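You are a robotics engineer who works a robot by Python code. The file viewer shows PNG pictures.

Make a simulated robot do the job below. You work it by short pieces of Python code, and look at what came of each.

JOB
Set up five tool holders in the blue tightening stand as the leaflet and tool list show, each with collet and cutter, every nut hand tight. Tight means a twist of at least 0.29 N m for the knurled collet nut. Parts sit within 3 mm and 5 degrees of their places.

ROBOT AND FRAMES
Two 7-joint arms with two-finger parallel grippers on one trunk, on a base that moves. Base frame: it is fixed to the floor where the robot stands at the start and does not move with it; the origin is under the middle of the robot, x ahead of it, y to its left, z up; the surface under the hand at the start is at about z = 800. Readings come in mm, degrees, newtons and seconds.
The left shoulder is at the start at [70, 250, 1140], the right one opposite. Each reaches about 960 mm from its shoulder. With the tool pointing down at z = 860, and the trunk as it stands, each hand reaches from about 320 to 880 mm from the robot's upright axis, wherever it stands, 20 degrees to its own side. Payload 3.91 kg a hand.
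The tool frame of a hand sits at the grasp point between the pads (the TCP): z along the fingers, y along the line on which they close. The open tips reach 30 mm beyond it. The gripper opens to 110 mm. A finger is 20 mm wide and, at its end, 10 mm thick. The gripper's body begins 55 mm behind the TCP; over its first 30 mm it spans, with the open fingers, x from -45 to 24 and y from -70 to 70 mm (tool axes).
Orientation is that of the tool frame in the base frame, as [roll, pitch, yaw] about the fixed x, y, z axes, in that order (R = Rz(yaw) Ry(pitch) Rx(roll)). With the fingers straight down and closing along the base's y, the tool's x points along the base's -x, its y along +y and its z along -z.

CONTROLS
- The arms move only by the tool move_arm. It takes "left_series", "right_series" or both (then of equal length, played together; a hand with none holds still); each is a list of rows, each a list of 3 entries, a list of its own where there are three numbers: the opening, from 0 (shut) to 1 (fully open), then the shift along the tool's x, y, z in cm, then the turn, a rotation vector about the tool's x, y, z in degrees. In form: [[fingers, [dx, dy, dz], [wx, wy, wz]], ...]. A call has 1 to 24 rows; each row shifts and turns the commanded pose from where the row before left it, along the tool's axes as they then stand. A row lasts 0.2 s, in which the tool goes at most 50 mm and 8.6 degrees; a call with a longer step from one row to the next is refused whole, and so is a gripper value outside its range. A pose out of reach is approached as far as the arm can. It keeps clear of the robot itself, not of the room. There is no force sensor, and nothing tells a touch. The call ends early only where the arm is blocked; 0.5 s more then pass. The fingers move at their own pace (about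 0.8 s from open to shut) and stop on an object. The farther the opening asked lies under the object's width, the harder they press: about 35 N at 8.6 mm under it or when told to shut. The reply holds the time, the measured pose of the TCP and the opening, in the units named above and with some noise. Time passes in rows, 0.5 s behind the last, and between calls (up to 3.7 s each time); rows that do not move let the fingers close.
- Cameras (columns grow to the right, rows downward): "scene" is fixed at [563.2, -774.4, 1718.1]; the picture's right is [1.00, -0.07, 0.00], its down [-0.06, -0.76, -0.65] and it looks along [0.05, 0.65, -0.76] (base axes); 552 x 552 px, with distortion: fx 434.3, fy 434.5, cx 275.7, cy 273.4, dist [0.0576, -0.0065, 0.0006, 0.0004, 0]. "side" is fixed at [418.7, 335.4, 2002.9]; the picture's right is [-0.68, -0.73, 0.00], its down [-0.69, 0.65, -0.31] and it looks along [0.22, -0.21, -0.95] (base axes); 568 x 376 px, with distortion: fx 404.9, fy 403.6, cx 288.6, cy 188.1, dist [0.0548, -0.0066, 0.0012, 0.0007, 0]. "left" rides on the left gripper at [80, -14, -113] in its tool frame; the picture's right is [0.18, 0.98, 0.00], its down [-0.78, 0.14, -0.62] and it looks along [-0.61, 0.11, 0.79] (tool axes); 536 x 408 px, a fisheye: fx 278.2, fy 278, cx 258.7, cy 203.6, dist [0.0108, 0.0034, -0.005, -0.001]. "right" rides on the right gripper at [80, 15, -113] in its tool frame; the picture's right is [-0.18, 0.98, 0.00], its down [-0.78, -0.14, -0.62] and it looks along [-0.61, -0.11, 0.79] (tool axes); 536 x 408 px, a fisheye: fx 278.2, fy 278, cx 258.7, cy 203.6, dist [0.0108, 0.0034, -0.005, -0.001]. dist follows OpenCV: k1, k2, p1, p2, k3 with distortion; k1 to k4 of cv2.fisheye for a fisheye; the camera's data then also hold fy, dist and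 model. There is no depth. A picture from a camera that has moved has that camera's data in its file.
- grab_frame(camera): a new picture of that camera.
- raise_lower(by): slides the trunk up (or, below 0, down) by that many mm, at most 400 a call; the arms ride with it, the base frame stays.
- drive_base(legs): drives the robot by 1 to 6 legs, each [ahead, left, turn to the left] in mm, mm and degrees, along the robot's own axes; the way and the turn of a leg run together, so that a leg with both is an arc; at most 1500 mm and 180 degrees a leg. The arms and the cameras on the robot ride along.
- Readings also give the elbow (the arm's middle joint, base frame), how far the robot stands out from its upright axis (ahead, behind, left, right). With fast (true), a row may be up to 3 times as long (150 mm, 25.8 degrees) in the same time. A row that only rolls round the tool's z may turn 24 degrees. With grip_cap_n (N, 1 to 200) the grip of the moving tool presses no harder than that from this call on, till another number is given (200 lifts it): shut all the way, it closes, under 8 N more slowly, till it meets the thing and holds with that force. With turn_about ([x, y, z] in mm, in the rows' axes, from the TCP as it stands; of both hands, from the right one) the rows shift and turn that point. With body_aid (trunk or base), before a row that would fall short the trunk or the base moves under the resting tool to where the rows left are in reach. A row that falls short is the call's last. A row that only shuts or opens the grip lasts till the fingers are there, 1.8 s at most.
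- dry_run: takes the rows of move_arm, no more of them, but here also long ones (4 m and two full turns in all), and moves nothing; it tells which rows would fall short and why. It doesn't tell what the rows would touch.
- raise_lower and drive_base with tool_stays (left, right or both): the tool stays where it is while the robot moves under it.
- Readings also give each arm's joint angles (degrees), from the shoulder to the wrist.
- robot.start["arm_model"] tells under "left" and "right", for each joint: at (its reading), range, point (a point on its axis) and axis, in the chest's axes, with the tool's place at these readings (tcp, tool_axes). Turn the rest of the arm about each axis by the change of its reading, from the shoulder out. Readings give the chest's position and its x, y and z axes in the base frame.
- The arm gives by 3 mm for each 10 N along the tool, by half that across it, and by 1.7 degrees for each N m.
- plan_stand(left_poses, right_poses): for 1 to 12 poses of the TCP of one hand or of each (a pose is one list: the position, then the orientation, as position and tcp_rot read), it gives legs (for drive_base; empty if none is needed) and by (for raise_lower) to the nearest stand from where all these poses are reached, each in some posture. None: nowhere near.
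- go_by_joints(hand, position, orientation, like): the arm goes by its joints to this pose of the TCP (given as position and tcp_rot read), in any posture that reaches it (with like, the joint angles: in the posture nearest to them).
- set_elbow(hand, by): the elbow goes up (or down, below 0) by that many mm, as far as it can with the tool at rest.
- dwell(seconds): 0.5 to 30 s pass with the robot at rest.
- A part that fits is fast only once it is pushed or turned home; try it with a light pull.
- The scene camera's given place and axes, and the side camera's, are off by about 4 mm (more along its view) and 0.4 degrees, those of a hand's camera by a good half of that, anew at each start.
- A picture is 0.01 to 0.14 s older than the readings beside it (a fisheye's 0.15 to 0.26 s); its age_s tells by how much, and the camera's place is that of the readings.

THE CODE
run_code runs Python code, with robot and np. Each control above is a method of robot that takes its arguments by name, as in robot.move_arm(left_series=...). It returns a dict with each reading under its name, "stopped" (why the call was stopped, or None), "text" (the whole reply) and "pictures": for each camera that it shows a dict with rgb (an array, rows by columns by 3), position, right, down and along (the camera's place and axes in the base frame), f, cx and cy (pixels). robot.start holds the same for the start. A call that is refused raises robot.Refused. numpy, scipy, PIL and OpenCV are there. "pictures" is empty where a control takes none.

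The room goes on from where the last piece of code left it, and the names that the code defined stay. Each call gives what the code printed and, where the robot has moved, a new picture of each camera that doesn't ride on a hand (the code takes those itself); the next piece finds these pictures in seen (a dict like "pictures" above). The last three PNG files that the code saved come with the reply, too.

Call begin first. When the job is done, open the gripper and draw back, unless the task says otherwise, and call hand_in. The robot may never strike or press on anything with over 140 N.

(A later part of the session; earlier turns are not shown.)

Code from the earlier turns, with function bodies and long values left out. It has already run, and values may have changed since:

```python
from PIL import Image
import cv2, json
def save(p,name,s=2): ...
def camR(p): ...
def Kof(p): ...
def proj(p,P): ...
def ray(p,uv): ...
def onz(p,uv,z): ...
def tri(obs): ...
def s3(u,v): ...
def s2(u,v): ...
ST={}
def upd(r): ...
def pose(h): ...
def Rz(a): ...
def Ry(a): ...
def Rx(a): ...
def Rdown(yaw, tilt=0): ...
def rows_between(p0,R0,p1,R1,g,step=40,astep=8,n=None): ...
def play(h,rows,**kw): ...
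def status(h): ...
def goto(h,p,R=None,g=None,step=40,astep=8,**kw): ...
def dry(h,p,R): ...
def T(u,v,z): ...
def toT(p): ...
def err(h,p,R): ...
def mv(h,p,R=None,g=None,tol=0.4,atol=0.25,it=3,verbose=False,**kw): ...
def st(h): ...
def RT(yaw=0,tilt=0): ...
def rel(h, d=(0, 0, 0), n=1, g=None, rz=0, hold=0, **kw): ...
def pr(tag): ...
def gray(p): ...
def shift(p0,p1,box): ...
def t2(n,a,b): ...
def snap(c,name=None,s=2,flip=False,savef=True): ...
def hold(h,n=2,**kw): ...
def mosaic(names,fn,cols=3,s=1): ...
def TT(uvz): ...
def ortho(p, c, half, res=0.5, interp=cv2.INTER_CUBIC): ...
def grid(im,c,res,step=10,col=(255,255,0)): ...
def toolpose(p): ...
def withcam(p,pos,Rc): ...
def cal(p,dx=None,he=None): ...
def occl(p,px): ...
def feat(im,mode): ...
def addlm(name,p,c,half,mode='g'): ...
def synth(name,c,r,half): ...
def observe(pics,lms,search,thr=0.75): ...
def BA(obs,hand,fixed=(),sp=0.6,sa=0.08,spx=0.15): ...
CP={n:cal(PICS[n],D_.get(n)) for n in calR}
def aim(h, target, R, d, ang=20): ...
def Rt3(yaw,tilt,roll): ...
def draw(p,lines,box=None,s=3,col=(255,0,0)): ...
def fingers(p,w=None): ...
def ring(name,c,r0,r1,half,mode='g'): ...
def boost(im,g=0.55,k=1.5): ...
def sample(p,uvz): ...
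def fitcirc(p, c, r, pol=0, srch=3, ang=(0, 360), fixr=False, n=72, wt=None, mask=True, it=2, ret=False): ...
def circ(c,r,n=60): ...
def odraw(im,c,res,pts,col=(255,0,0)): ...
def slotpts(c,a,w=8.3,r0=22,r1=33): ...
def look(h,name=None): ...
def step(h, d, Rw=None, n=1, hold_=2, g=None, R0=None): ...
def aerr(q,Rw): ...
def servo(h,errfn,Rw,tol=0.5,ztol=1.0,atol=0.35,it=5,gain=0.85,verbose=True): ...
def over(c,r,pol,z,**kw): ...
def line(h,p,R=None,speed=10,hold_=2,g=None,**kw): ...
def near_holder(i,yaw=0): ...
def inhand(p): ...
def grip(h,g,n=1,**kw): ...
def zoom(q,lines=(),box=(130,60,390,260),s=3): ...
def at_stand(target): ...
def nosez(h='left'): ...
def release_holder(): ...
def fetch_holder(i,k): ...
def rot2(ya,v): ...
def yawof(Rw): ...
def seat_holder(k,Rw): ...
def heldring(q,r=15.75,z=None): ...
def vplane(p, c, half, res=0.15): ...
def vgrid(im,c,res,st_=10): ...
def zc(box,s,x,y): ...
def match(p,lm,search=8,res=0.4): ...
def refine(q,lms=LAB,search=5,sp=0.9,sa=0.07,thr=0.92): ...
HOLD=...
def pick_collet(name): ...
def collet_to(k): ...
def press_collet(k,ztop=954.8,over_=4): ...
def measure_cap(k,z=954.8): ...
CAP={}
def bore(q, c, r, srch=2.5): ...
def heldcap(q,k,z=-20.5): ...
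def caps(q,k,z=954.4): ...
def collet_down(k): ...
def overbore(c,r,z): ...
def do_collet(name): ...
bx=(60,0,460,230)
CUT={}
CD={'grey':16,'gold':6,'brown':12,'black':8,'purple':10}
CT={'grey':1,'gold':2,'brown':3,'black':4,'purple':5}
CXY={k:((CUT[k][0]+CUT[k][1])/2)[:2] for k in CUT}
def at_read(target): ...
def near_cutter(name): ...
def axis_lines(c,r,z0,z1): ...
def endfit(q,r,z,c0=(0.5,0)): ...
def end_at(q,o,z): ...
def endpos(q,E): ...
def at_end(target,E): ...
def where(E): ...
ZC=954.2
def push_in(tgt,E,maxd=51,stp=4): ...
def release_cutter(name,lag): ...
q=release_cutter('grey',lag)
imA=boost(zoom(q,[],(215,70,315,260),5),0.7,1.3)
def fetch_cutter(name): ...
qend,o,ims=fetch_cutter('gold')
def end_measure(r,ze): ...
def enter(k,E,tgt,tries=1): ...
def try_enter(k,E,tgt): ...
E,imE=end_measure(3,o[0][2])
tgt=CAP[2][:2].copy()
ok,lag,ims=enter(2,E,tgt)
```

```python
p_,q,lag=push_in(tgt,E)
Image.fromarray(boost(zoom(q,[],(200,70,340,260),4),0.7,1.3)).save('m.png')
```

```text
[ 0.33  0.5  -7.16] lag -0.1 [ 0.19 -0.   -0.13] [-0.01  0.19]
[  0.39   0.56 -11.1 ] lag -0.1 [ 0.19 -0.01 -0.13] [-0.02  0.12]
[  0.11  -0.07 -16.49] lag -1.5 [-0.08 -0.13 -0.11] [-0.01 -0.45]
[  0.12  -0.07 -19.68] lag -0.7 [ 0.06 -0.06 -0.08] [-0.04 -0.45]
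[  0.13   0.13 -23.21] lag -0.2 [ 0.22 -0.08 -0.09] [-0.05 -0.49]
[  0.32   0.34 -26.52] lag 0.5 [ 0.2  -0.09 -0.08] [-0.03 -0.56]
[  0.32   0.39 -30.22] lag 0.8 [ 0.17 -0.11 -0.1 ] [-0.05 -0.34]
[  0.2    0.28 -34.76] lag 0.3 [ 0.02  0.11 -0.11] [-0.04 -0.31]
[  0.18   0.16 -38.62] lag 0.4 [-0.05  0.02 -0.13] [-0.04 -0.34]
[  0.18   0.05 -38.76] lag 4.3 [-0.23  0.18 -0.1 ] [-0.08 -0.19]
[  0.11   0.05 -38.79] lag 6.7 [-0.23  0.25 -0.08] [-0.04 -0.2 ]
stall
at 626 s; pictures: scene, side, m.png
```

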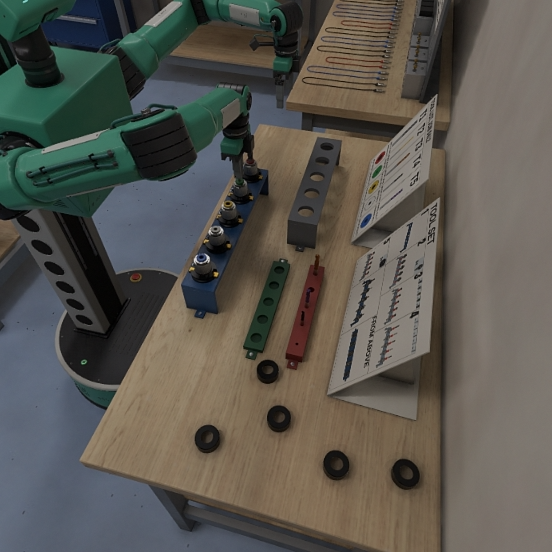

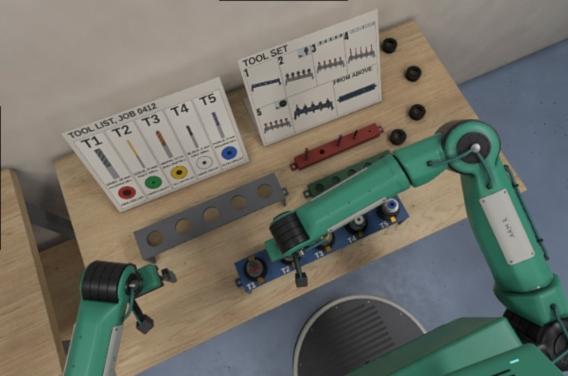

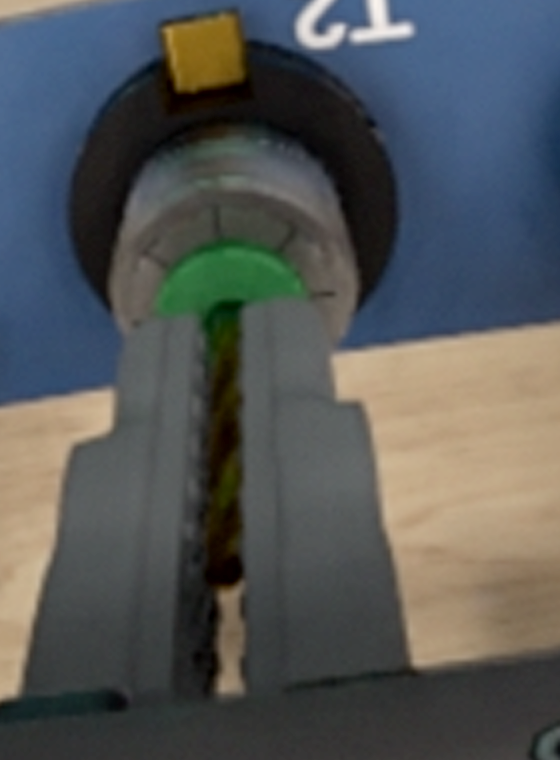

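```python
def do_cutter(name):
    k=CT[name]; qend,o,ims=fetch_cutter(name)
    if np.hypot(*o[0][:2])>2.5: raise Exception('end off')
    E,imE=end_measure(CD[name]/2,o[0][2]); tgt=CAP[k][:2].copy()
    ok,lag,ims2=enter(k,E,tgt); print('entered',ok,lag)
    return ok,lag,E,tgt,[cv2.resize(imE,(640,640))]+ims2
q=release_cutter('gold',lag); imA=boost(zoom(q,[],(200,70,340,210),4),0.7,1.3)
CAP[5]=np.array([437.3,84.0,954.2])
ok,lag,E,tgt,ims=do_cutter('brown')
if ok: p_,q,lag=push_in(tgt,E)
mosaic([cv2.resize(imA,(640,640))]+ims,'m.png',4,0.65)
```

```text
right uvz [ 437.6   382.39 1000.6 ] rv [-0.   0.4  0.1] w 23.7 q [ 112.8    1.3 -104.5   99.6  -68.7   73.3  -87.6] t 628.2
  servo 0 [ 0.35  1.44 -1.92] [-0.21 -0.13 -0.25]
  servo 4 [ 0.67  0.93 -0.52] [0.11 0.11 0.06]
right uvz [696.1  208.49 890.3 ] rv [-0.1 -0.1 -0.1] w 27.9 q [  97.    13.  -111.7   67.1  -75.7   74.2 -128.7] t 639.7
w 10.9 [696.29 209.97 890.67]
end (array([  0.78,   0.37, -84.1 ]), 6.0, 0.10324839870543201, 49) read axis [0.67 0.93]
end [[  0.69   0.29 -84.1 ]
 [  0.7    0.29 -84.1 ]
 [  0.71   0.3  -84.1 ]] (0.09376848931741666, 60)
  servo 0 [ 0.3   0.4  -6.78] [-0.26  0.09  0.14]
  servo 12 [ 0.18  0.52 -0.67] [0.06 0.13 0.29]
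[0.03 1.01 1.68] lag 0.6 [0.08 0.06 0.32]
[-0.58  0.18 -0.81] lag -0.3 [0.11 0.21 0.35]
[-0.14 -0.05 -1.94] lag 0.2 [0.01 0.08 0.32]
[ 0.34 -0.04 -3.62] lag 0.1 [0.03 0.03 0.32]
entered True 0.11014297403289675
[ 0.42 -0.39 -7.36] lag 0.3 [-0.02  0.02  0.33] [-0.01  0.12]
[  0.87  -0.08 -11.95] lag -0.3 [ 0.07 -0.    0.33] [-0.03  0.14]
[  0.63   0.31 -15.51] lag 0.1 [ 0.24 -0.08  0.34] [-0.04  0.32]
[ -0.12   0.37 -20.4 ] lag -0.8 [0.12 0.11 0.33] [-0.03  0.51]
[  0.03   0.41 -23.52] lag 0.1 [ 0.05 -0.01  0.32] [0.03 0.54]
[  0.23   0.06 -27.08] lag 0.5 [0.03 0.02 0.32] [0.15 0.56]
[  0.19  -0.54 -31.85] lag -0.2 [0.03 0.05 0.33] [0.26 0.43]
[ -0.23  -0.47 -35.58] lag 0.1 [0.03 0.08 0.32] [0.36 0.27]
[  0.01  -0.63 -37.37] lag 2.3 [0.06 0.03 0.34] [0.43 0.22]
[  0.06  -0.56 -37.43] lag 4.7 [0.29 0.03 0.35] [0.43 0.27]
stall
at 674 s; pictures: scene, side, m.png
```

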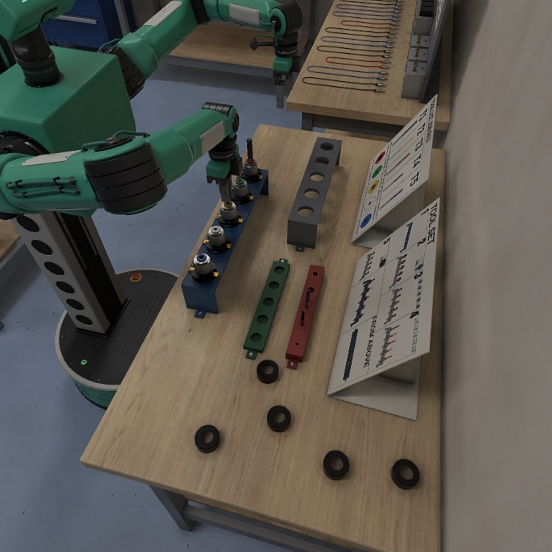

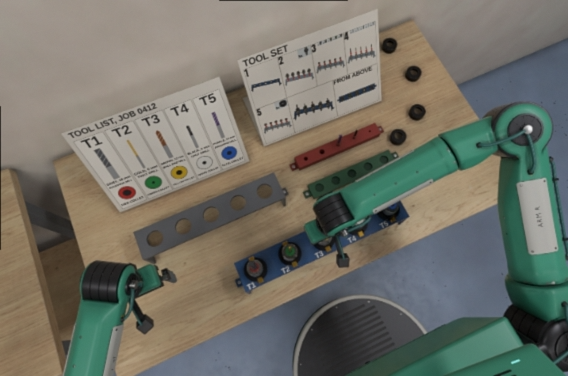

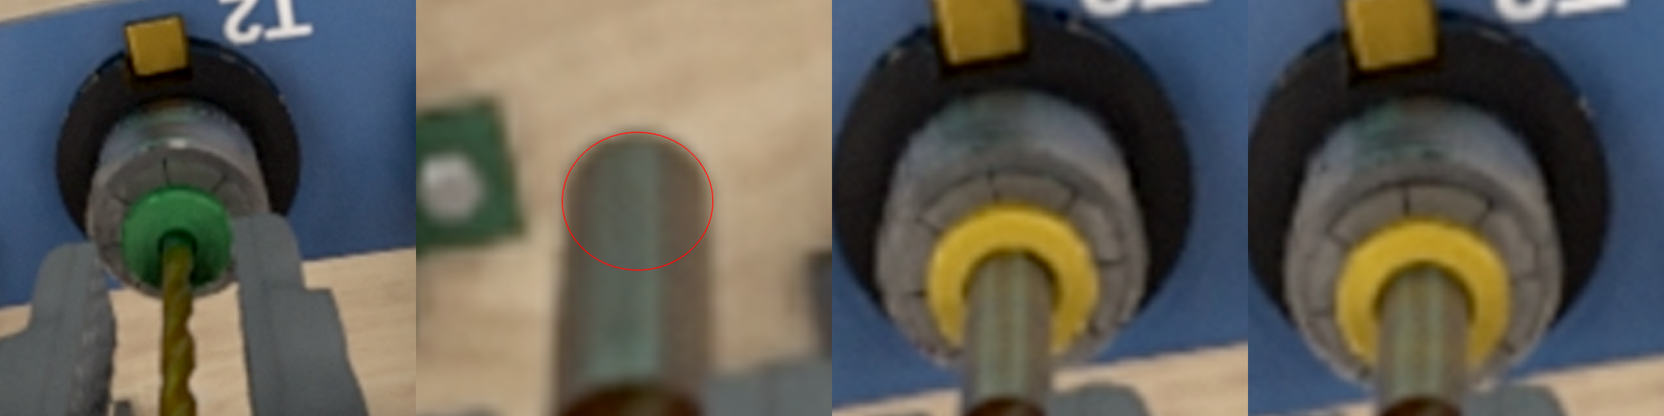

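```python
q=release_cutter('brown',lag); imA=boost(zoom(q,[],(200,70,340,210),4),0.7,1.3)
ok,lag,E,tgt,ims=do_cutter('black')
if ok: p_,q,lag=push_in(tgt,E)
mosaic([cv2.resize(imA,(640,640))]+ims,'m.png',4,0.65)
```

```text
right uvz [ 434.04  284.69 1000.8 ] rv [-0.3  0.1 -0.3] w 29.8 q [ 114.1   15.  -106.5  112.1  -71.5   73.   -88.4] t 675.7
  servo 0 [-0.33 -2.69 -0.81] [-0.17  0.07  0.16]
  servo 3 [ 0.47 -0.69 -1.12] [ 0.01 -0.1   0.11]
right uvz [697.44  42.66 890.9 ] rv [ 0.   0.1 -0.1] w 23.8 q [  98.5   30.8 -113.3   74.6  -77.5   73.8 -139.1] t 687.8
w 6.3 [697.4   42.37 890.57]
end (array([ -1.81,  -0.62, -84.35]), 4.0, 0.14448173050860813, 37) read axis [ 0.47 -0.69]
end [[ -0.98  -0.11 -84.35]
 [ -0.97  -0.08 -84.35]
 [ -0.97  -0.08 -84.35]] (0.0854404631796446, 60)
  servo 0 [-0.42  0.06 -8.12] [-0.06 -0.15 -0.23]
  servo 7 [ 0.2   0.02 -0.23] [-0.23 -0.05 -0.07]
[0.91 0.96 0.82] lag 0.2 [-0.08 -0.06 -0.  ]
[ 0.79  0.22 -1.33] lag -0.4 [-0.08 -0.1  -0.05]
[-0.28  0.44 -1.72] lag 0.8 [-0.08  0.07 -0.03]
[-0.19 -0.04 -3.13] lag 1.0 [-0.18  0.11 -0.05]
entered True 1.0347229857831053
[ 0.02 -0.3  -8.17] lag -1.0 [-0.29  0.07 -0.05] [-0.03  1.76]
[  0.    -0.27 -11.8 ] lag -0.7 [-0.3   0.15 -0.02] [-0.04  2.75]
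[ -0.04  -0.34 -15.56] lag -0.4 [-0.37  0.21 -0.02] [-0.14  4.37]
[  0.01  -0.39 -19.53] lag -0.4 [-0.35  0.23  0.01] [-0.25  6.43]
[  0.03  -0.34 -23.13] lag 0.0 [-0.36  0.17  0.03] [-0.31  8.24]
[ -0.08  -0.15 -27.44] lag -0.3 [-0.08 -0.02  0.03] [-0.34 10.58]
[ -0.14  -0.16 -31.35] lag -0.2 [-0.25  0.22 -0.03] [-0.4  11.81]
[  0.15  -0.5  -35.09] lag 0.0 [-0.18 -0.03 -0.01] [-0.48 13.64]
[  0.25  -0.09 -37.96] lag 1.2 [-0.14 -0.06 -0.02] [-0.53 14.73]
[  0.31   0.01 -38.04] lag 5.1 [-0.15 -0.06 -0.03] [-0.56 14.73]
stall
at 719 s; pictures: scene, side, m.png
```

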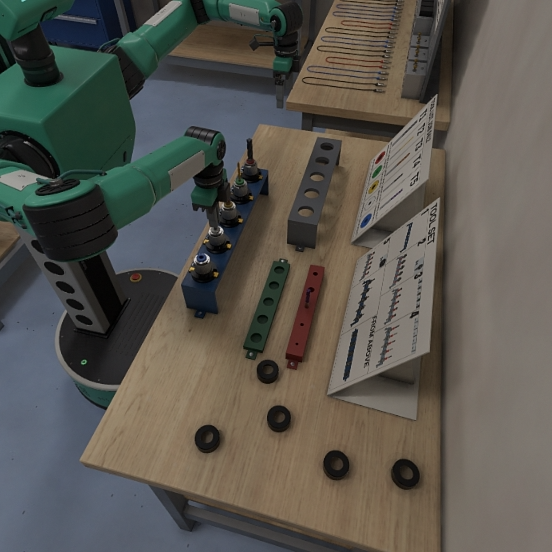

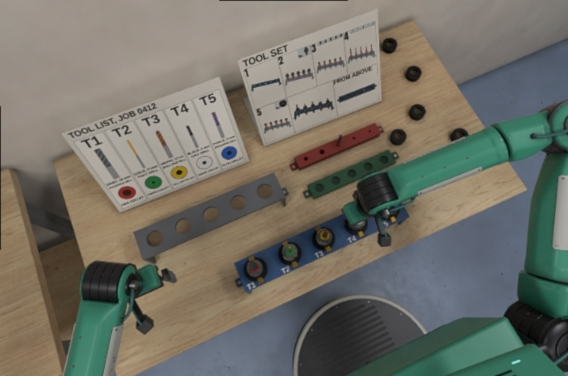

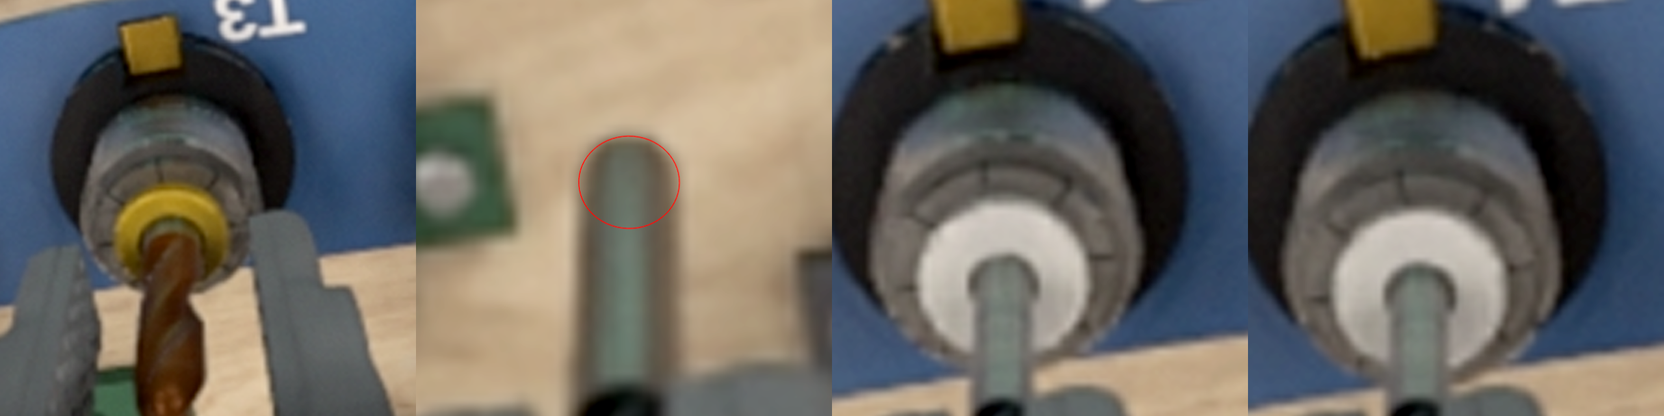

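```python
q=release_cutter('black',lag); imA=boost(zoom(q,[],(200,70,340,210),4),0.7,1.3)
ok,lag,E,tgt,ims=do_cutter('purple')
if ok: p_,q,lag=push_in(tgt,E)
mosaic([cv2.resize(imA,(640,640))]+ims,'m.png',4,0.65)
```

```text
right uvz [437.39 182.15 999.  ] rv [-0.1 -0.3 -0.3] w 25.6 q [ 115.1   30.4 -109.1  121.2  -74.6   74.3  -94.3] t 720.9
  servo 0 [-0.85  0.26  0.75] [-0.02 -0.12  0.31]
  servo 4 [ 0.97  0.09 -0.12] [-0.03  0.26  0.13]
right uvz [696.33  98.03 890.5 ] rv [-0.  -0.3 -0.1] w 25.6 q [  97.1   25.7 -111.6   73.7  -78.6   73.8 -134.3] t 733.8
w 9.0 [696.76  98.59 890.89]
end (array([  0.13,  -0.13, -84.  ]), 5.0, 0.09547017239092392, 37) read axis [0.97 0.09]
end [[  0.14  -0.08 -84.  ]
 [  0.15  -0.11 -84.  ]
 [  0.15  -0.09 -84.  ]] (0.09594863199881765, 60)
  servo 0 [-0.13  0.64 -7.83] [-0.27  0.08  0.14]
  servo 12 [-0.32 -0.27  0.  ] [0.01 0.03 0.12]
[0.75 0.36 0.42] lag 0.0 [-0.    0.13  0.12]
[-0.04 -0.19 -1.59] lag -0.4 [0.03 0.14 0.12]
[-0.45 -0.07 -2.76] lag 0.0 [-0.01  0.09  0.09]
entered True 0.04370316730569357
[-0.27 -0.05 -6.8 ] lag -0.0 [0.02 0.11 0.1 ] [0.02 1.31]
[ -0.37   0.06 -11.22] lag -0.5 [0.08 0.15 0.1 ] [0.   2.44]
[ -0.16  -0.35 -15.42] lag -0.7 [-0.08  0.1   0.09] [-0.08  3.92]
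[ -0.28   0.04 -18.5 ] lag 0.3 [0.09 0.1  0.11] [-0.21  5.39]
[ -0.51  -0.11 -22.01] lag 0.7 [0.07 0.37 0.14] [-0.27  7.  ]
[ -0.1   -0.4  -26.97] lag -0.2 [-0.08 -0.02  0.1 ] [-0.34  9.46]
[ -0.14   0.15 -30.35] lag 0.4 [0.06 0.03 0.13] [-0.38 11.01]
[  0.14   0.56 -34.91] lag -0.1 [0.05 0.03 0.13] [-0.52 12.96]
[  0.66  -0.17 -38.46] lag 0.3 [-0.06  0.16  0.13] [-0.6  14.02]
[  0.72  -0.19 -38.49] lag 4.3 [-0.05  0.32  0.08] [-0.5 13.2]
[  0.72  -0.18 -38.59] lag 6.7 [-0.02  0.35  0.09] [-0.51 13.18]
stall
at 772 s; pictures: scene, side, m.png
```

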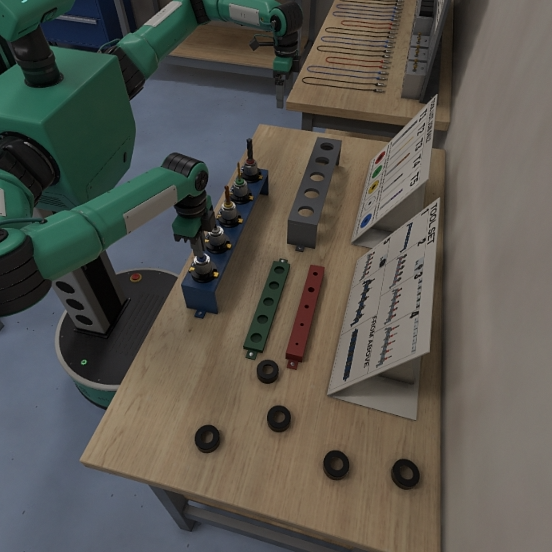

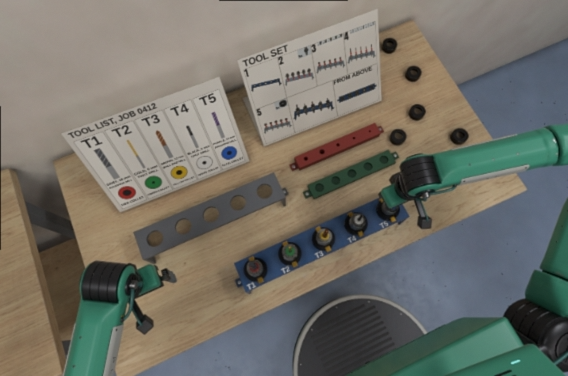

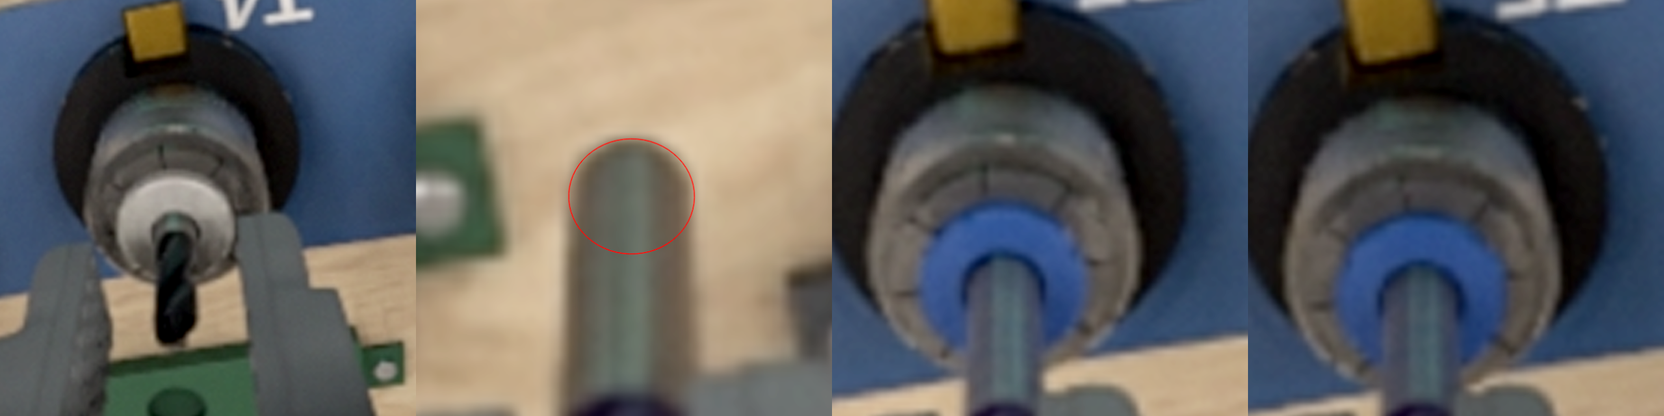

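```python
q=release_cutter('purple',lag); imA=boost(zoom(q,[],(200,70,340,210),4),0.7,1.3)
goto('right',T(560,-40,1085),RT(0),g=1.0)
nn=[]
for i,(u,v,z,yw,tl) in enumerate([(640,-100,930,0,0),(700,-110,930,0,0),(720,-200,930,0,0),(660,-200,930,0,0),(620,-280,930,0,0),(550,-280,930,0,0),(780,-240,960,0,25)]):
    tx=dry('right',T(u,v,z),RT(yw,tl))
    if 'every' not in tx: print(i,tx); continue
    goto('right',T(u,v,z),RT(yw,tl)); hold('right',2); look('right',f'n{i}'); nn.append(f'n{i}'); st('right')
goto('right',T(640,-100,960),RT(0))
mosaic([boost(zoom(CP[n],[],(60,0,460,230),2),0.7,1.3) for n in nn]+[cv2.resize(imA,(800,460))],'m.png',2)
```

```text
right uvz [ 437.22   83.17 1000.4 ] rv [ 0.  -0.1  0.3] w 27.8 q [ 115.4   46.6 -110.4  126.5  -77.1   78.7 -104.5] t 773.4
right uvz [642.69 -98.13 929.5 ] rv [-0.2 -0.1 -0.2] w 110.1 q [ 104.5   50.  -114.5   86.5  -80.    77.4 -146.1] t 779.2
right uvz [ 698.23 -114.06  931.1 ] rv [-0.2 -0.   0.2] w 110.1 q [ 101.3   43.9 -112.4   71.9  -77.8   78.9 -154.8] t 780.5
right uvz [ 723.31 -197.21  931.1 ] rv [0.2 0.  0. ] w 110.1 q [  99.    44.5 -111.6   58.5  -76.2   80.2 -168.1] t 782.2
right uvz [ 659.86 -200.95  927.7 ] rv [0.2 0.  0. ] w 110.1 q [ 102.8   54.1 -114.    75.6  -79.1   78.6 -160.8] t 783.8
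right uvz [ 619.5  -280.07  932.6 ] rv [-0.2 -0.   0. ] w 110.1 q [ 104.1   63.4 -113.5   77.2  -81.7   80.6 -167.7] t 785.5
right uvz [ 547.93 -279.16  929.  ] rv [-0.2 -0.   0. ] w 110.1 q [ 108.4   73.7 -115.8   92.1  -85.4   81.6 -162.7] t 786.8
right uvz [ 781.11 -237.61  963.7 ] rv [  0.12 -24.9    0.12] w 110.1 q [ 100.2   49.9 -109.3   61.   -83.1   58.4 -168.9] t 789.0
at 790 s; pictures: scene, side, m.png
```

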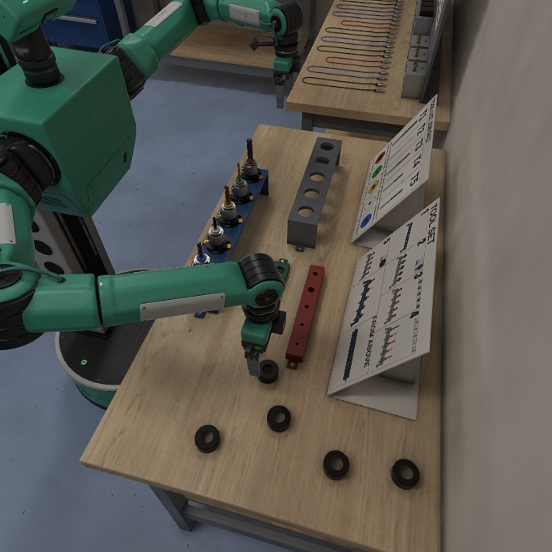

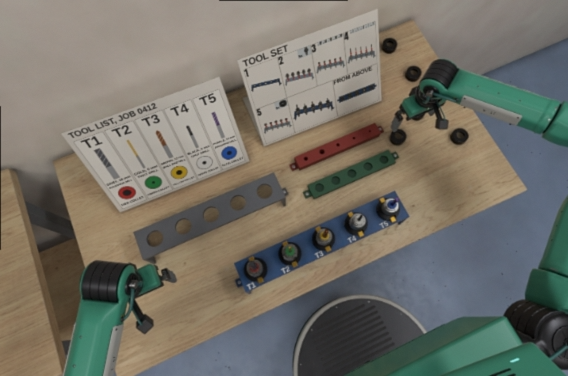

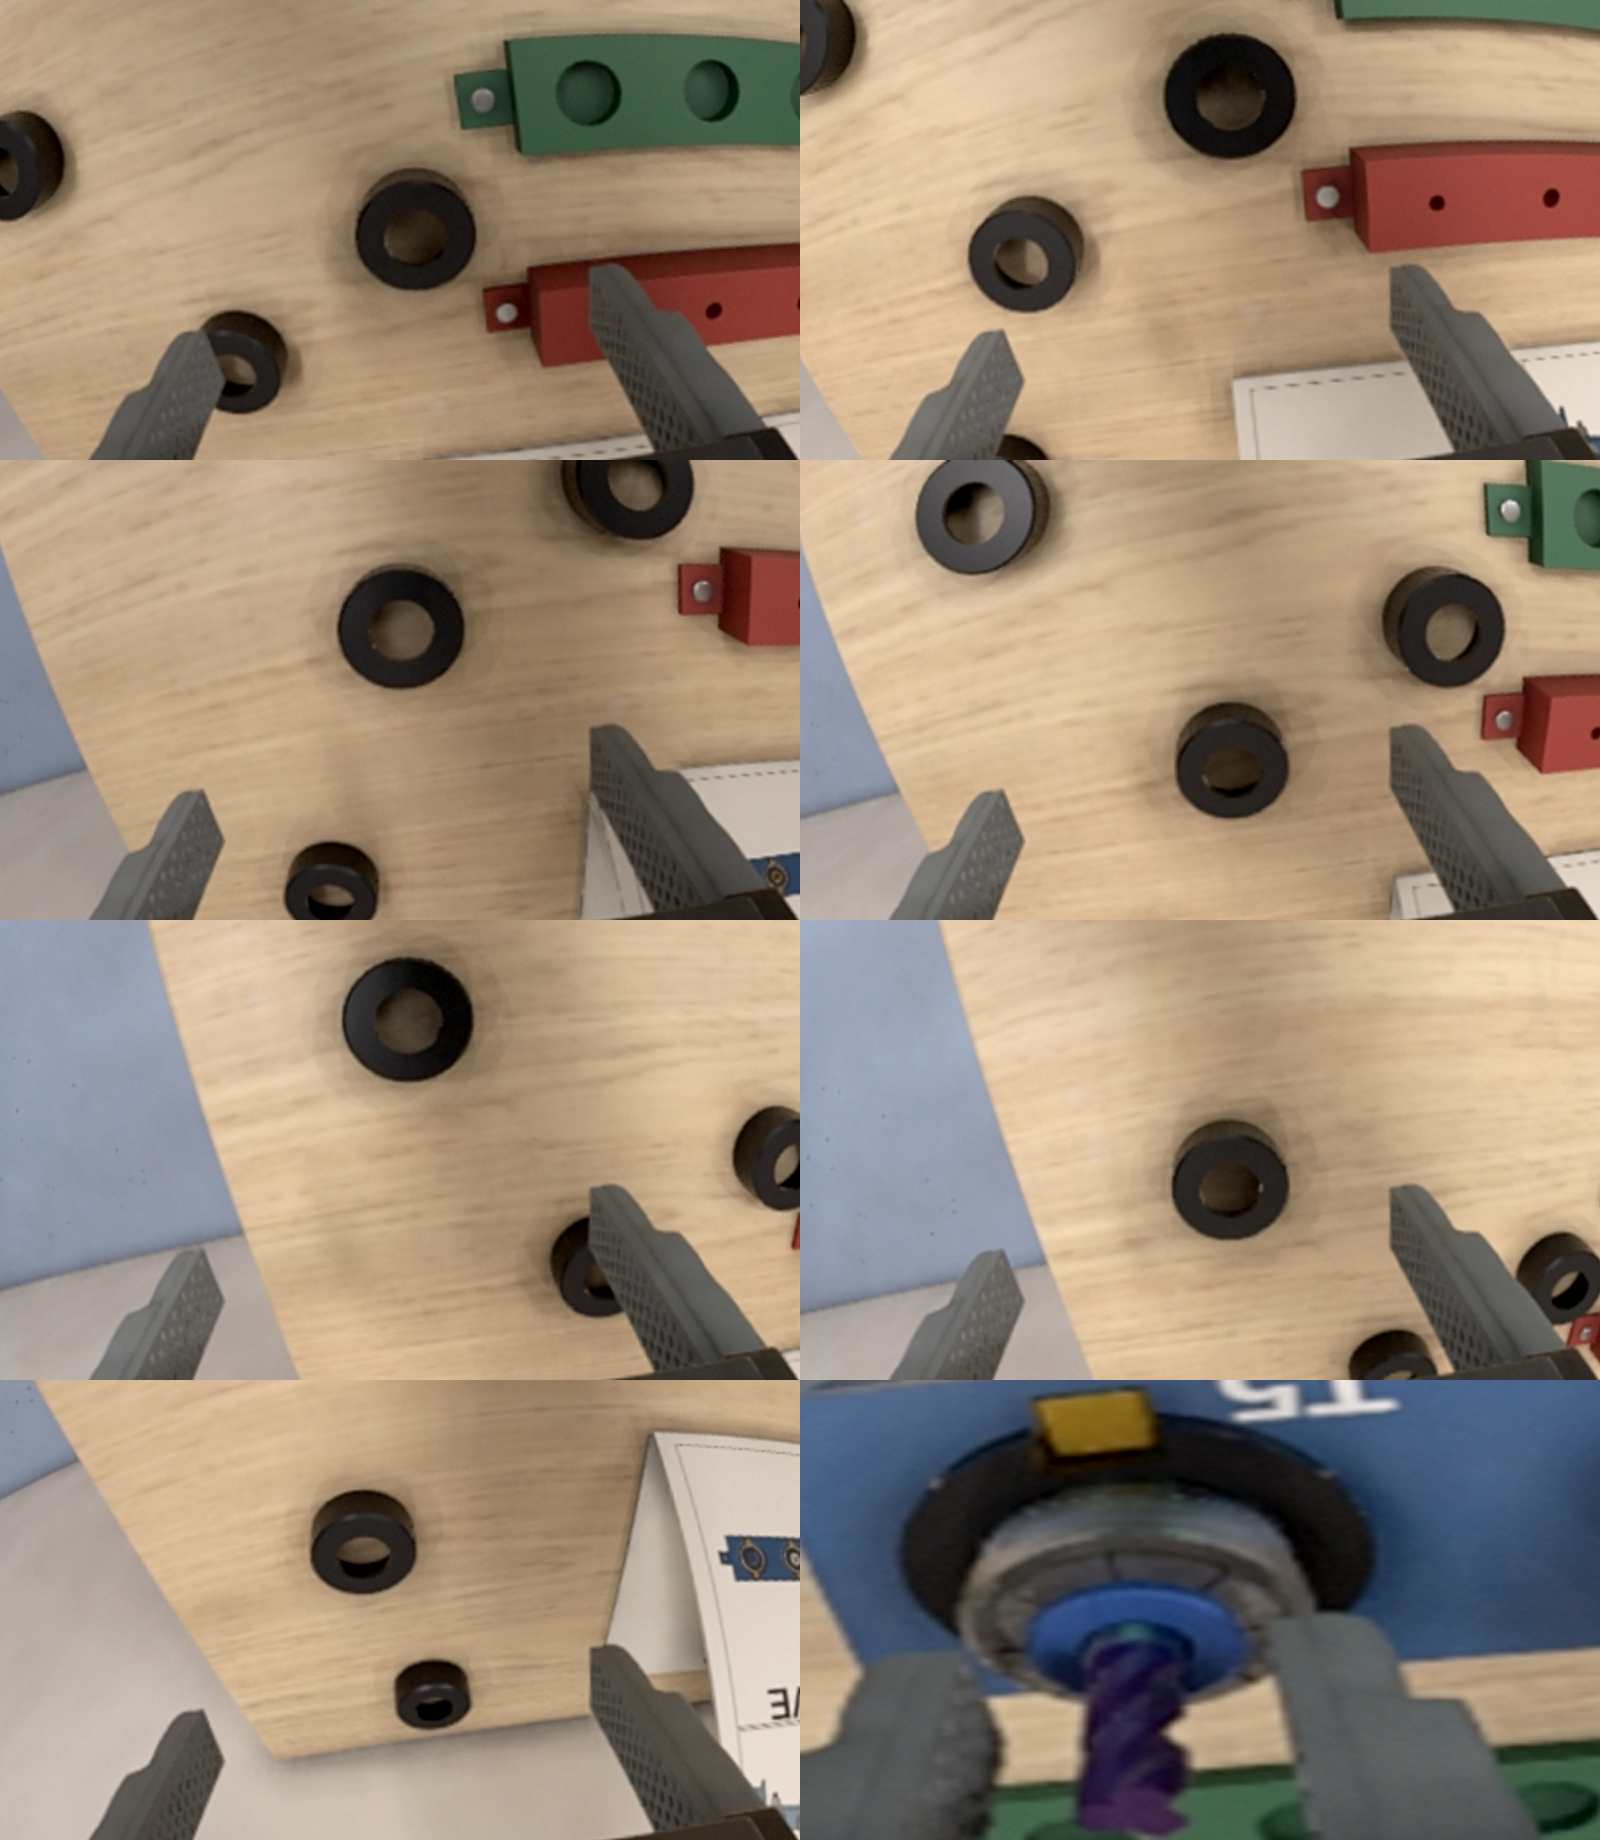

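```python
def nutfit(q,c,zt=823,zb=800,r=25,srch=4,fixr=False):
    d=np.array(c[:2])-toT(q['position'])[:2]; a=np.degrees(np.arctan2(d[1],d[0]))
    far=fitcirc(q,(c[0],c[1],zt),r,1,srch,ang=(a-95,a+95),fixr=fixr)
    near=fitcirc(q,(c[0],c[1],zb),r,1,srch,ang=(a+115,a+245),fixr=True)
    return far,near
N0={1:(644,-92),2:(697,-195),3:(565,-271),4:(827,-255),5:(959,-237)}
px={1:{0:(415,235),1:(430,96),3:(651,170)},2:{1:(222,260),2:(401,169),3:(432,307)},3:{3:(176,53),4:(408,101),5:(430,267)},4:{6:(364,170),2:(331,433)},5:{6:(433,320)}}
NUT={}
for k in px:
    cs=[toT(onz(CP[f'n{i}'],zc(bx,2,*uv),823))[0] for i,uv in px[k].items()]; c=np.mean(cs,0); NUT[k]=c
    ob=[]
    for i in px[k]:
        q=CP[f'n{i}']; far,near=nutfit(q,c); print(k,i,far,near and near[0], fitcirc(q,far[0],13,-1,2) if far else None)
        if far: ob.append((q,proj(q,TT(far[0]))[0]))
    if len(ob)>2: X,e=tri(ob); print('  ->',toT(X),e)
print(NUT)
q=CP['co2']; c=NUT[1]
for zt in (822,824): print(nutfit(q,c,zt,800,fixr=True))
```

```text
1 0 (array([646.49, -92.  , 823.  ]), np.float64(24.687886935402624), 0.09252100863027124, 72) [647.69 -92.1  800.  ] (array([646.08, -92.37, 823.  ]), np.float64(12.101789889284705), 0.38393194328652935, 42)
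1 1 (array([647.19, -92.36, 823.  ]), np.float64(24.623354015240384), 0.09970800304375338, 72) [647.33 -92.   800.  ] (array([647.3 , -92.12, 823.  ]), np.float64(12.842488352328404), 0.12014756890444378, 40)
1 3 (array([647.83, -92.36, 823.  ]), np.float64(24.788186118511785), 0.09085923753404224, 72) [648.68 -91.11 800.  ] (array([648.37, -91.76, 823.  ]), np.float64(12.485925769573196), 0.08488158929416656, 37)
  -> [647.39 -92.15 822.16] [0.6813360367080862, 0.28416885072287973, 0.799702574723034]
2 1 (array([ 698.05, -191.02,  823.  ]), np.float64(24.561976330497778), 0.09148080443029549, 72) [ 699.1 -192.3  800. ] (array([ 698.31, -191.79,  823.  ]), np.float64(12.767689365332828), 0.11538852958824819, 30)
2 2 (array([ 698.51, -190.93,  823.  ]), np.float64(24.661334229367956), 0.0875262457364343, 72) [ 699.1 -190.9  800. ] (array([ 698.38, -190.63,  823.  ]), np.float64(12.210730565284717), 0.10584804270145298, 50)
2 3 (array([ 698.9 , -191.25,  823.  ]), np.float64(24.7512255551478), 0.10344057759081515, 72) [ 700.51 -191.31  800.  ] (array([ 700.77, -190.52,  823.  ]), np.float64(13.945141827421825), 0.42173542176267986, 25)
  -> [ 698.33 -191.03  823.39] [0.4720240568712993, 0.17930637625055426, 0.4385864889206385]
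3 3 (array([ 568.79, -267.49,  823.  ]), np.float64(24.755479819743975), 0.08525216530334845, 59) [ 568.78 -268.33  800.  ] (array([ 569.77, -267.09,  823.  ]), np.float64(11.37307549612703), 0.157667810715715, 44)
3 4 (array([ 568.31, -266.87,  823.  ]), np.float64(24.677261446288192), 0.09569483989215222, 72) [ 568.36 -266.72  800.  ] (array([ 568.39, -266.88,  823.  ]), np.float64(12.70670358965718), 0.10869255296280578, 53)
3 5 (array([ 566.31, -268.2 ,  823.  ]), np.float64(24.686237650541134), 0.10334265321472635, 71) [ 567.75 -268.34  800.  ] (array([ 565.68, -267.37,  823.  ]), np.float64(12.689874222536755), 0.22631707877006235, 22)
  -> [ 568.33 -267.9   820.03] [0.9647116753404879, 1.3937955220958553, 0.8676720299345114]
4 6 (array([ 829.94, -251.15,  823.  ]), np.float64(24.582793371397344), 0.08166429381662255, 72) [ 823.   -255.14  800.  ] (array([ 831.73, -251.34,  823.  ]), np.float64(12.887139434398057), 0.09953437045430835, 34)
4 2 (array([ 828.98, -251.6 ,  823.  ]), np.float64(24.47122257258411), 0.14702683269368144, 69) [ 827.07 -246.7   800.  ] (array([ 830.47, -252.29,  823.  ]), np.float64(13.169863496755974), 0.1751501025163975, 34)
5 6 (array([ 961.79, -232.79,  823.  ]), np.float64(24.067903041420326), 0.11221342921880861, 41) [ 950.99 -232.14  800.  ] (array([ 965.22, -232.82,  823.  ]), np.float64(15.109692249366217), 0.2664972016752323, 27)
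{1: array([646.55, -92.41, 823.  ]), 2: array([ 697.34, -190.48,  823.  ]), 3: array([ 567.79, -267.1 ,  823.  ]), 4: array([ 824.91, -249.76,  823.  ]), 5: array([ 952.9 , -232.18,  823.  ])}
((array([645.09, -91.29, 822.  ]), 25.0, 0.3836973142739417, 42), (array([647.37, -91.67, 800.  ]), 25.0, 0.10098419020543048, 72))
((array([639.99, -91.19, 824.  ]), 25.0, 0.36211209295640145, 22), (array([647.37, -91.67, 800.  ]), 25.0, 0.10098419020543048, 72))
at 790 s; pictures: none, as the robot has not moved
```

```python
NUT={1:np.array([647.3,-92.1]),2:np.array([698.6,-191.1]),3:np.array([568.0,-267.5]),4:np.array([828.,-251]),5:np.array([960.,-232.5])}
ZT,ZB=822.5,801.5
def nutc(q,c,zt=ZT,zb=ZB,srch=4):
    d=np.array(c[:2])-toT(q['position'])[:2]; a=np.degrees(np.arctan2(d[1],d[0]))
    far=fitcirc(q,(c[0],c[1],zt),24.7,1,srch,ang=(a-60,a+60),fixr=True)
    near=fitcirc(q,(c[0],c[1],zb),25,1,srch,ang=(a+115,a+245),fixr=True)
    return far,near
def overnut(c,z):
    def f(q):
        far,near=nutc(q,c)
        if far is None or near is None or far[3]<30 or near[3]<30: raise Exception(f'no nut {far} {near}')
        return np.r_[(far[0][:2]+near[0][:2])/2,z]-toT(q['tcp'])
    return f
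def pick_nut(i,depth=12,yaw=0):
    h='right'; c=NUT[i]; Rw=RT(yaw); zt=ZT-depth+30
    goto(h,T(*c,930),Rw,g=68/110); line(h,T(*c,872),Rw,speed=20)
    servo(h,overnut(c,872),Rw,tol=1.0,ztol=1.5,it=4,verbose=False)
    step(h,(0,0,zt-872+1),n=4)
    q,e=servo(h,overnut(c,zt),Rw,tol=0.45,ztol=1.0,atol=0.3,it=7,gain=0.75)
    grip(h,0,2,grip_cap_n=200); hold(h,3); qg=look(h); print('w',ST['right_grip_width'],toT(qg['tcp']))
    zz=(toT(qg['tcp'])[2]+toT(q['tcp'])[2])/2
    step(h,(0,0,60),n=5); q=look(h)
    far,near=nutc(inhand(q),(0,0),ZT-zz,ZB-zz,2.5); print('held',far,near)
    return q,far,near
q,far,near=pick_nut(1,11)
Image.fromarray(boost(zoom(inhand(q),[circ(far[0],24.7),circ(near[0],25),circ(far[0],12.8)],(170,70,370,240),5),0.6,1.4)).save('m.png')
```

```text
servo 0 [-0.75  1.52 -0.6 ] [-0.04  0.18  0.02]
  servo 3 [0.35 0.2  0.07] [-0.07  0.07 -0.01]
w 49.4 [645.72 -91.86 842.  ]
held (array([ -0.05,   0.07, -19.21]), 24.7, 0.09023446900423693, 72) (array([  0.9 ,  -0.07, -40.21]), 25.0, 0.09643837747533901, 72)
at 803 s; pictures: scene, side, m.png
```

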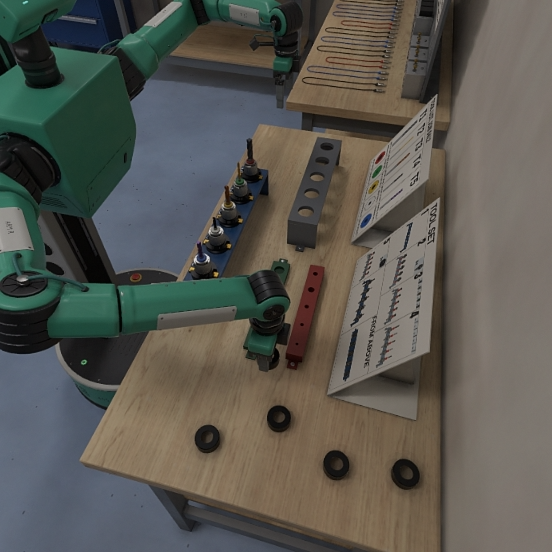

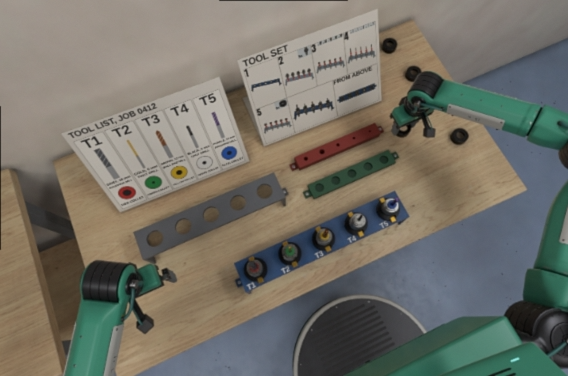

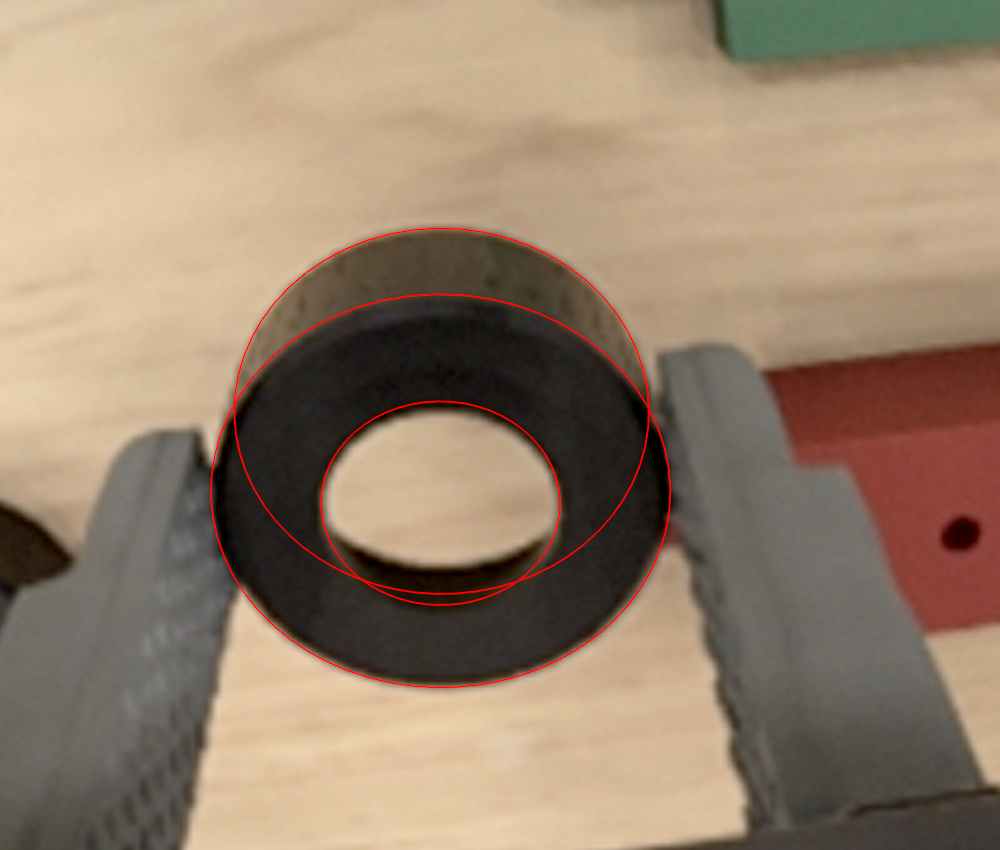

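```python
EN=np.array([0.55,0.0,-40.2])
def measure_nose(k):
    h='right'; p=toT(pose(h)[0])
    if p[2]<1070: line(h,T(p[0],p[1],1085),RT(0),speed=30,hold_=0)
    line(h,T(490,HOLD[k][1]-14,1085),RT(0),speed=35)
    q=refine(look(h)); f=fitcirc(q,(*CAP[k][:2],944.3),20,-1,1.8,n=120); f2=fitcirc(q,(*CAP[k][:2],908.6),31.6,1,1.8,n=120)
    print('nose',k,q['nobs'],f,'flange',f2,'cap was',CAP[k])
    return f[0][:2],q,f
c,q,f=measure_nose(1)
Image.fromarray(boost(zoom(q,[circ(f[0],f[1])],(200,0,340,130),6),0.7,1.3)).save('m.png')
```

```text
nose 1 1 (array([438.57, 483.95, 944.3 ]), np.float64(20.214546999611713), 0.1329358071449125, 91) flange (array([438.92, 484.07, 908.6 ]), np.float64(31.57211902888456), 0.10573913591978723, 98) cap was [438.77 484.27 954.33]
at 809 s; pictures: scene, side, m.png
```

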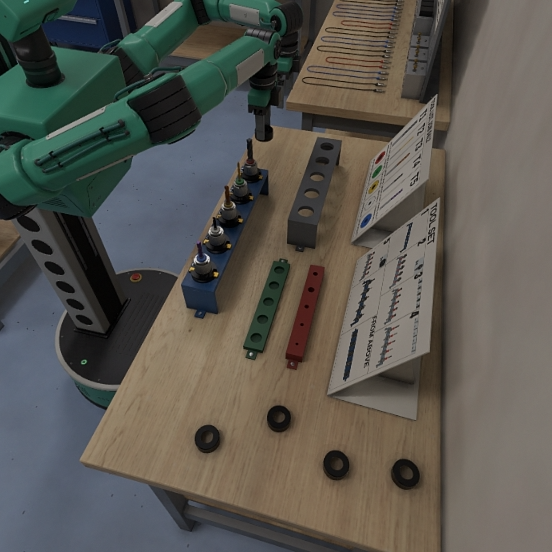

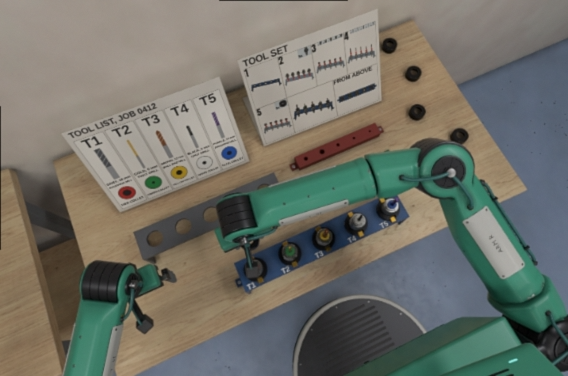

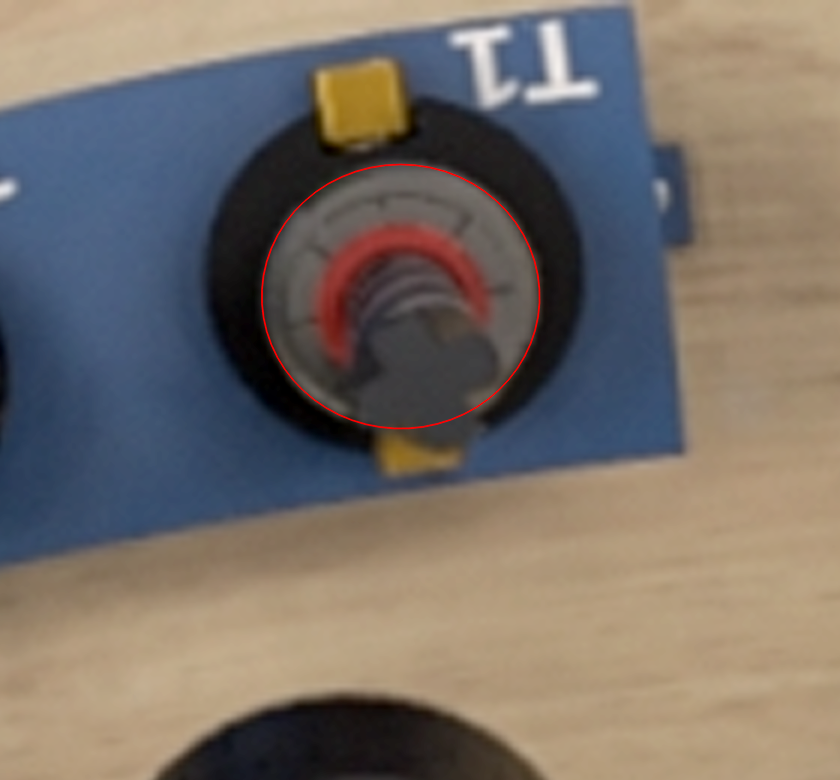

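```python
def nut_down(k,tgt,E):
    h='right'
    line(h,T(tgt[0],tgt[1],1080),RT(0),speed=20)
    servo(h,at_end((*tgt,1030),E),RT(0),tol=0.8,ztol=2,atol=0.35,it=4,verbose=False)
    step(h,(0,0,-35),n=5,hold_=1)
    servo(h,at_end((*tgt,995),E),RT(0),tol=1.2,ztol=3,atol=0.5,it=2,verbose=False)
    step(h,(0,0,-35),n=5,hold_=1)
    servo(h,at_end((*tgt,959),E),RT(0),tol=0.8,ztol=2,atol=0.35,it=3,verbose=False)
    step(h,(0,0,-9),n=3,hold_=1)
    q,e=servo(h,at_end((*tgt,948.5),E),RT(0),tol=0.35,ztol=1.0,atol=0.3,it=10,gain=0.7)
    zc=948.5-e[2]; p_=np.r_[tgt-e[:2],zc]
    for i in range(14):
        ee=np.clip((np.array(tgt)-p_[:2])*0.5,-0.5,0.5)
        step(h,(*ee,-1.5),n=2,hold_=2); zc-=1.5; p_,q=where(E); print(p_-[*tgt,0],'lag',round(p_[2]-zc,1),aerr(q,RT(0)))
        if p_[2]-zc>2.4 or p_[2]<930: break
    return p_,q,p_[2]-zc
tgt=np.array([438.7,484.05])
p_,q,lag=nut_down(1,tgt,EN); st('right')
Image.fromarray(boost(zoom(q,[],(170,50,370,260),4),0.6,1.4)).save('m.png')
```

```text
servo 0 [ 0.1 -0.8 -3.2] [-0.11  0.03  0.14]
  servo 10 [ 0.13 -0.16 -0.25] [-0.03  0.13  0.14]
[ -0.36  -0.26 946.62] lag -0.6 [0.02 0.15 0.09]
[  0.21   0.42 944.16] lag -1.6 [-0.    0.14  0.09]
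[ -0.4    0.01 943.64] lag -0.6 [0.   0.13 0.09]
[ -0.62  -0.48 941.69] lag -1.1 [-0.02  0.13  0.1 ]
[ -0.48   0.13 939.37] lag -1.9 [-0.01  0.14  0.1 ]
[ -0.4    0.13 939.27] lag -0.5 [0.04 0.04 0.1 ]
[ -0.35   0.15 939.16] lag 0.9 [ 0.1  -0.13  0.12]
[ -0.38   0.15 939.17] lag 2.4 [ 0.1  -0.15  0.12]
right uvz [437.19 484.34 978.4 ] rv [-0.1  0.1 -0.2] w 49.4 q [ 111.1  -13.6 -106.    83.1  -66.1   72.8  -89.4] t 830.6
at 831 s; pictures: scene, side, m.png
```

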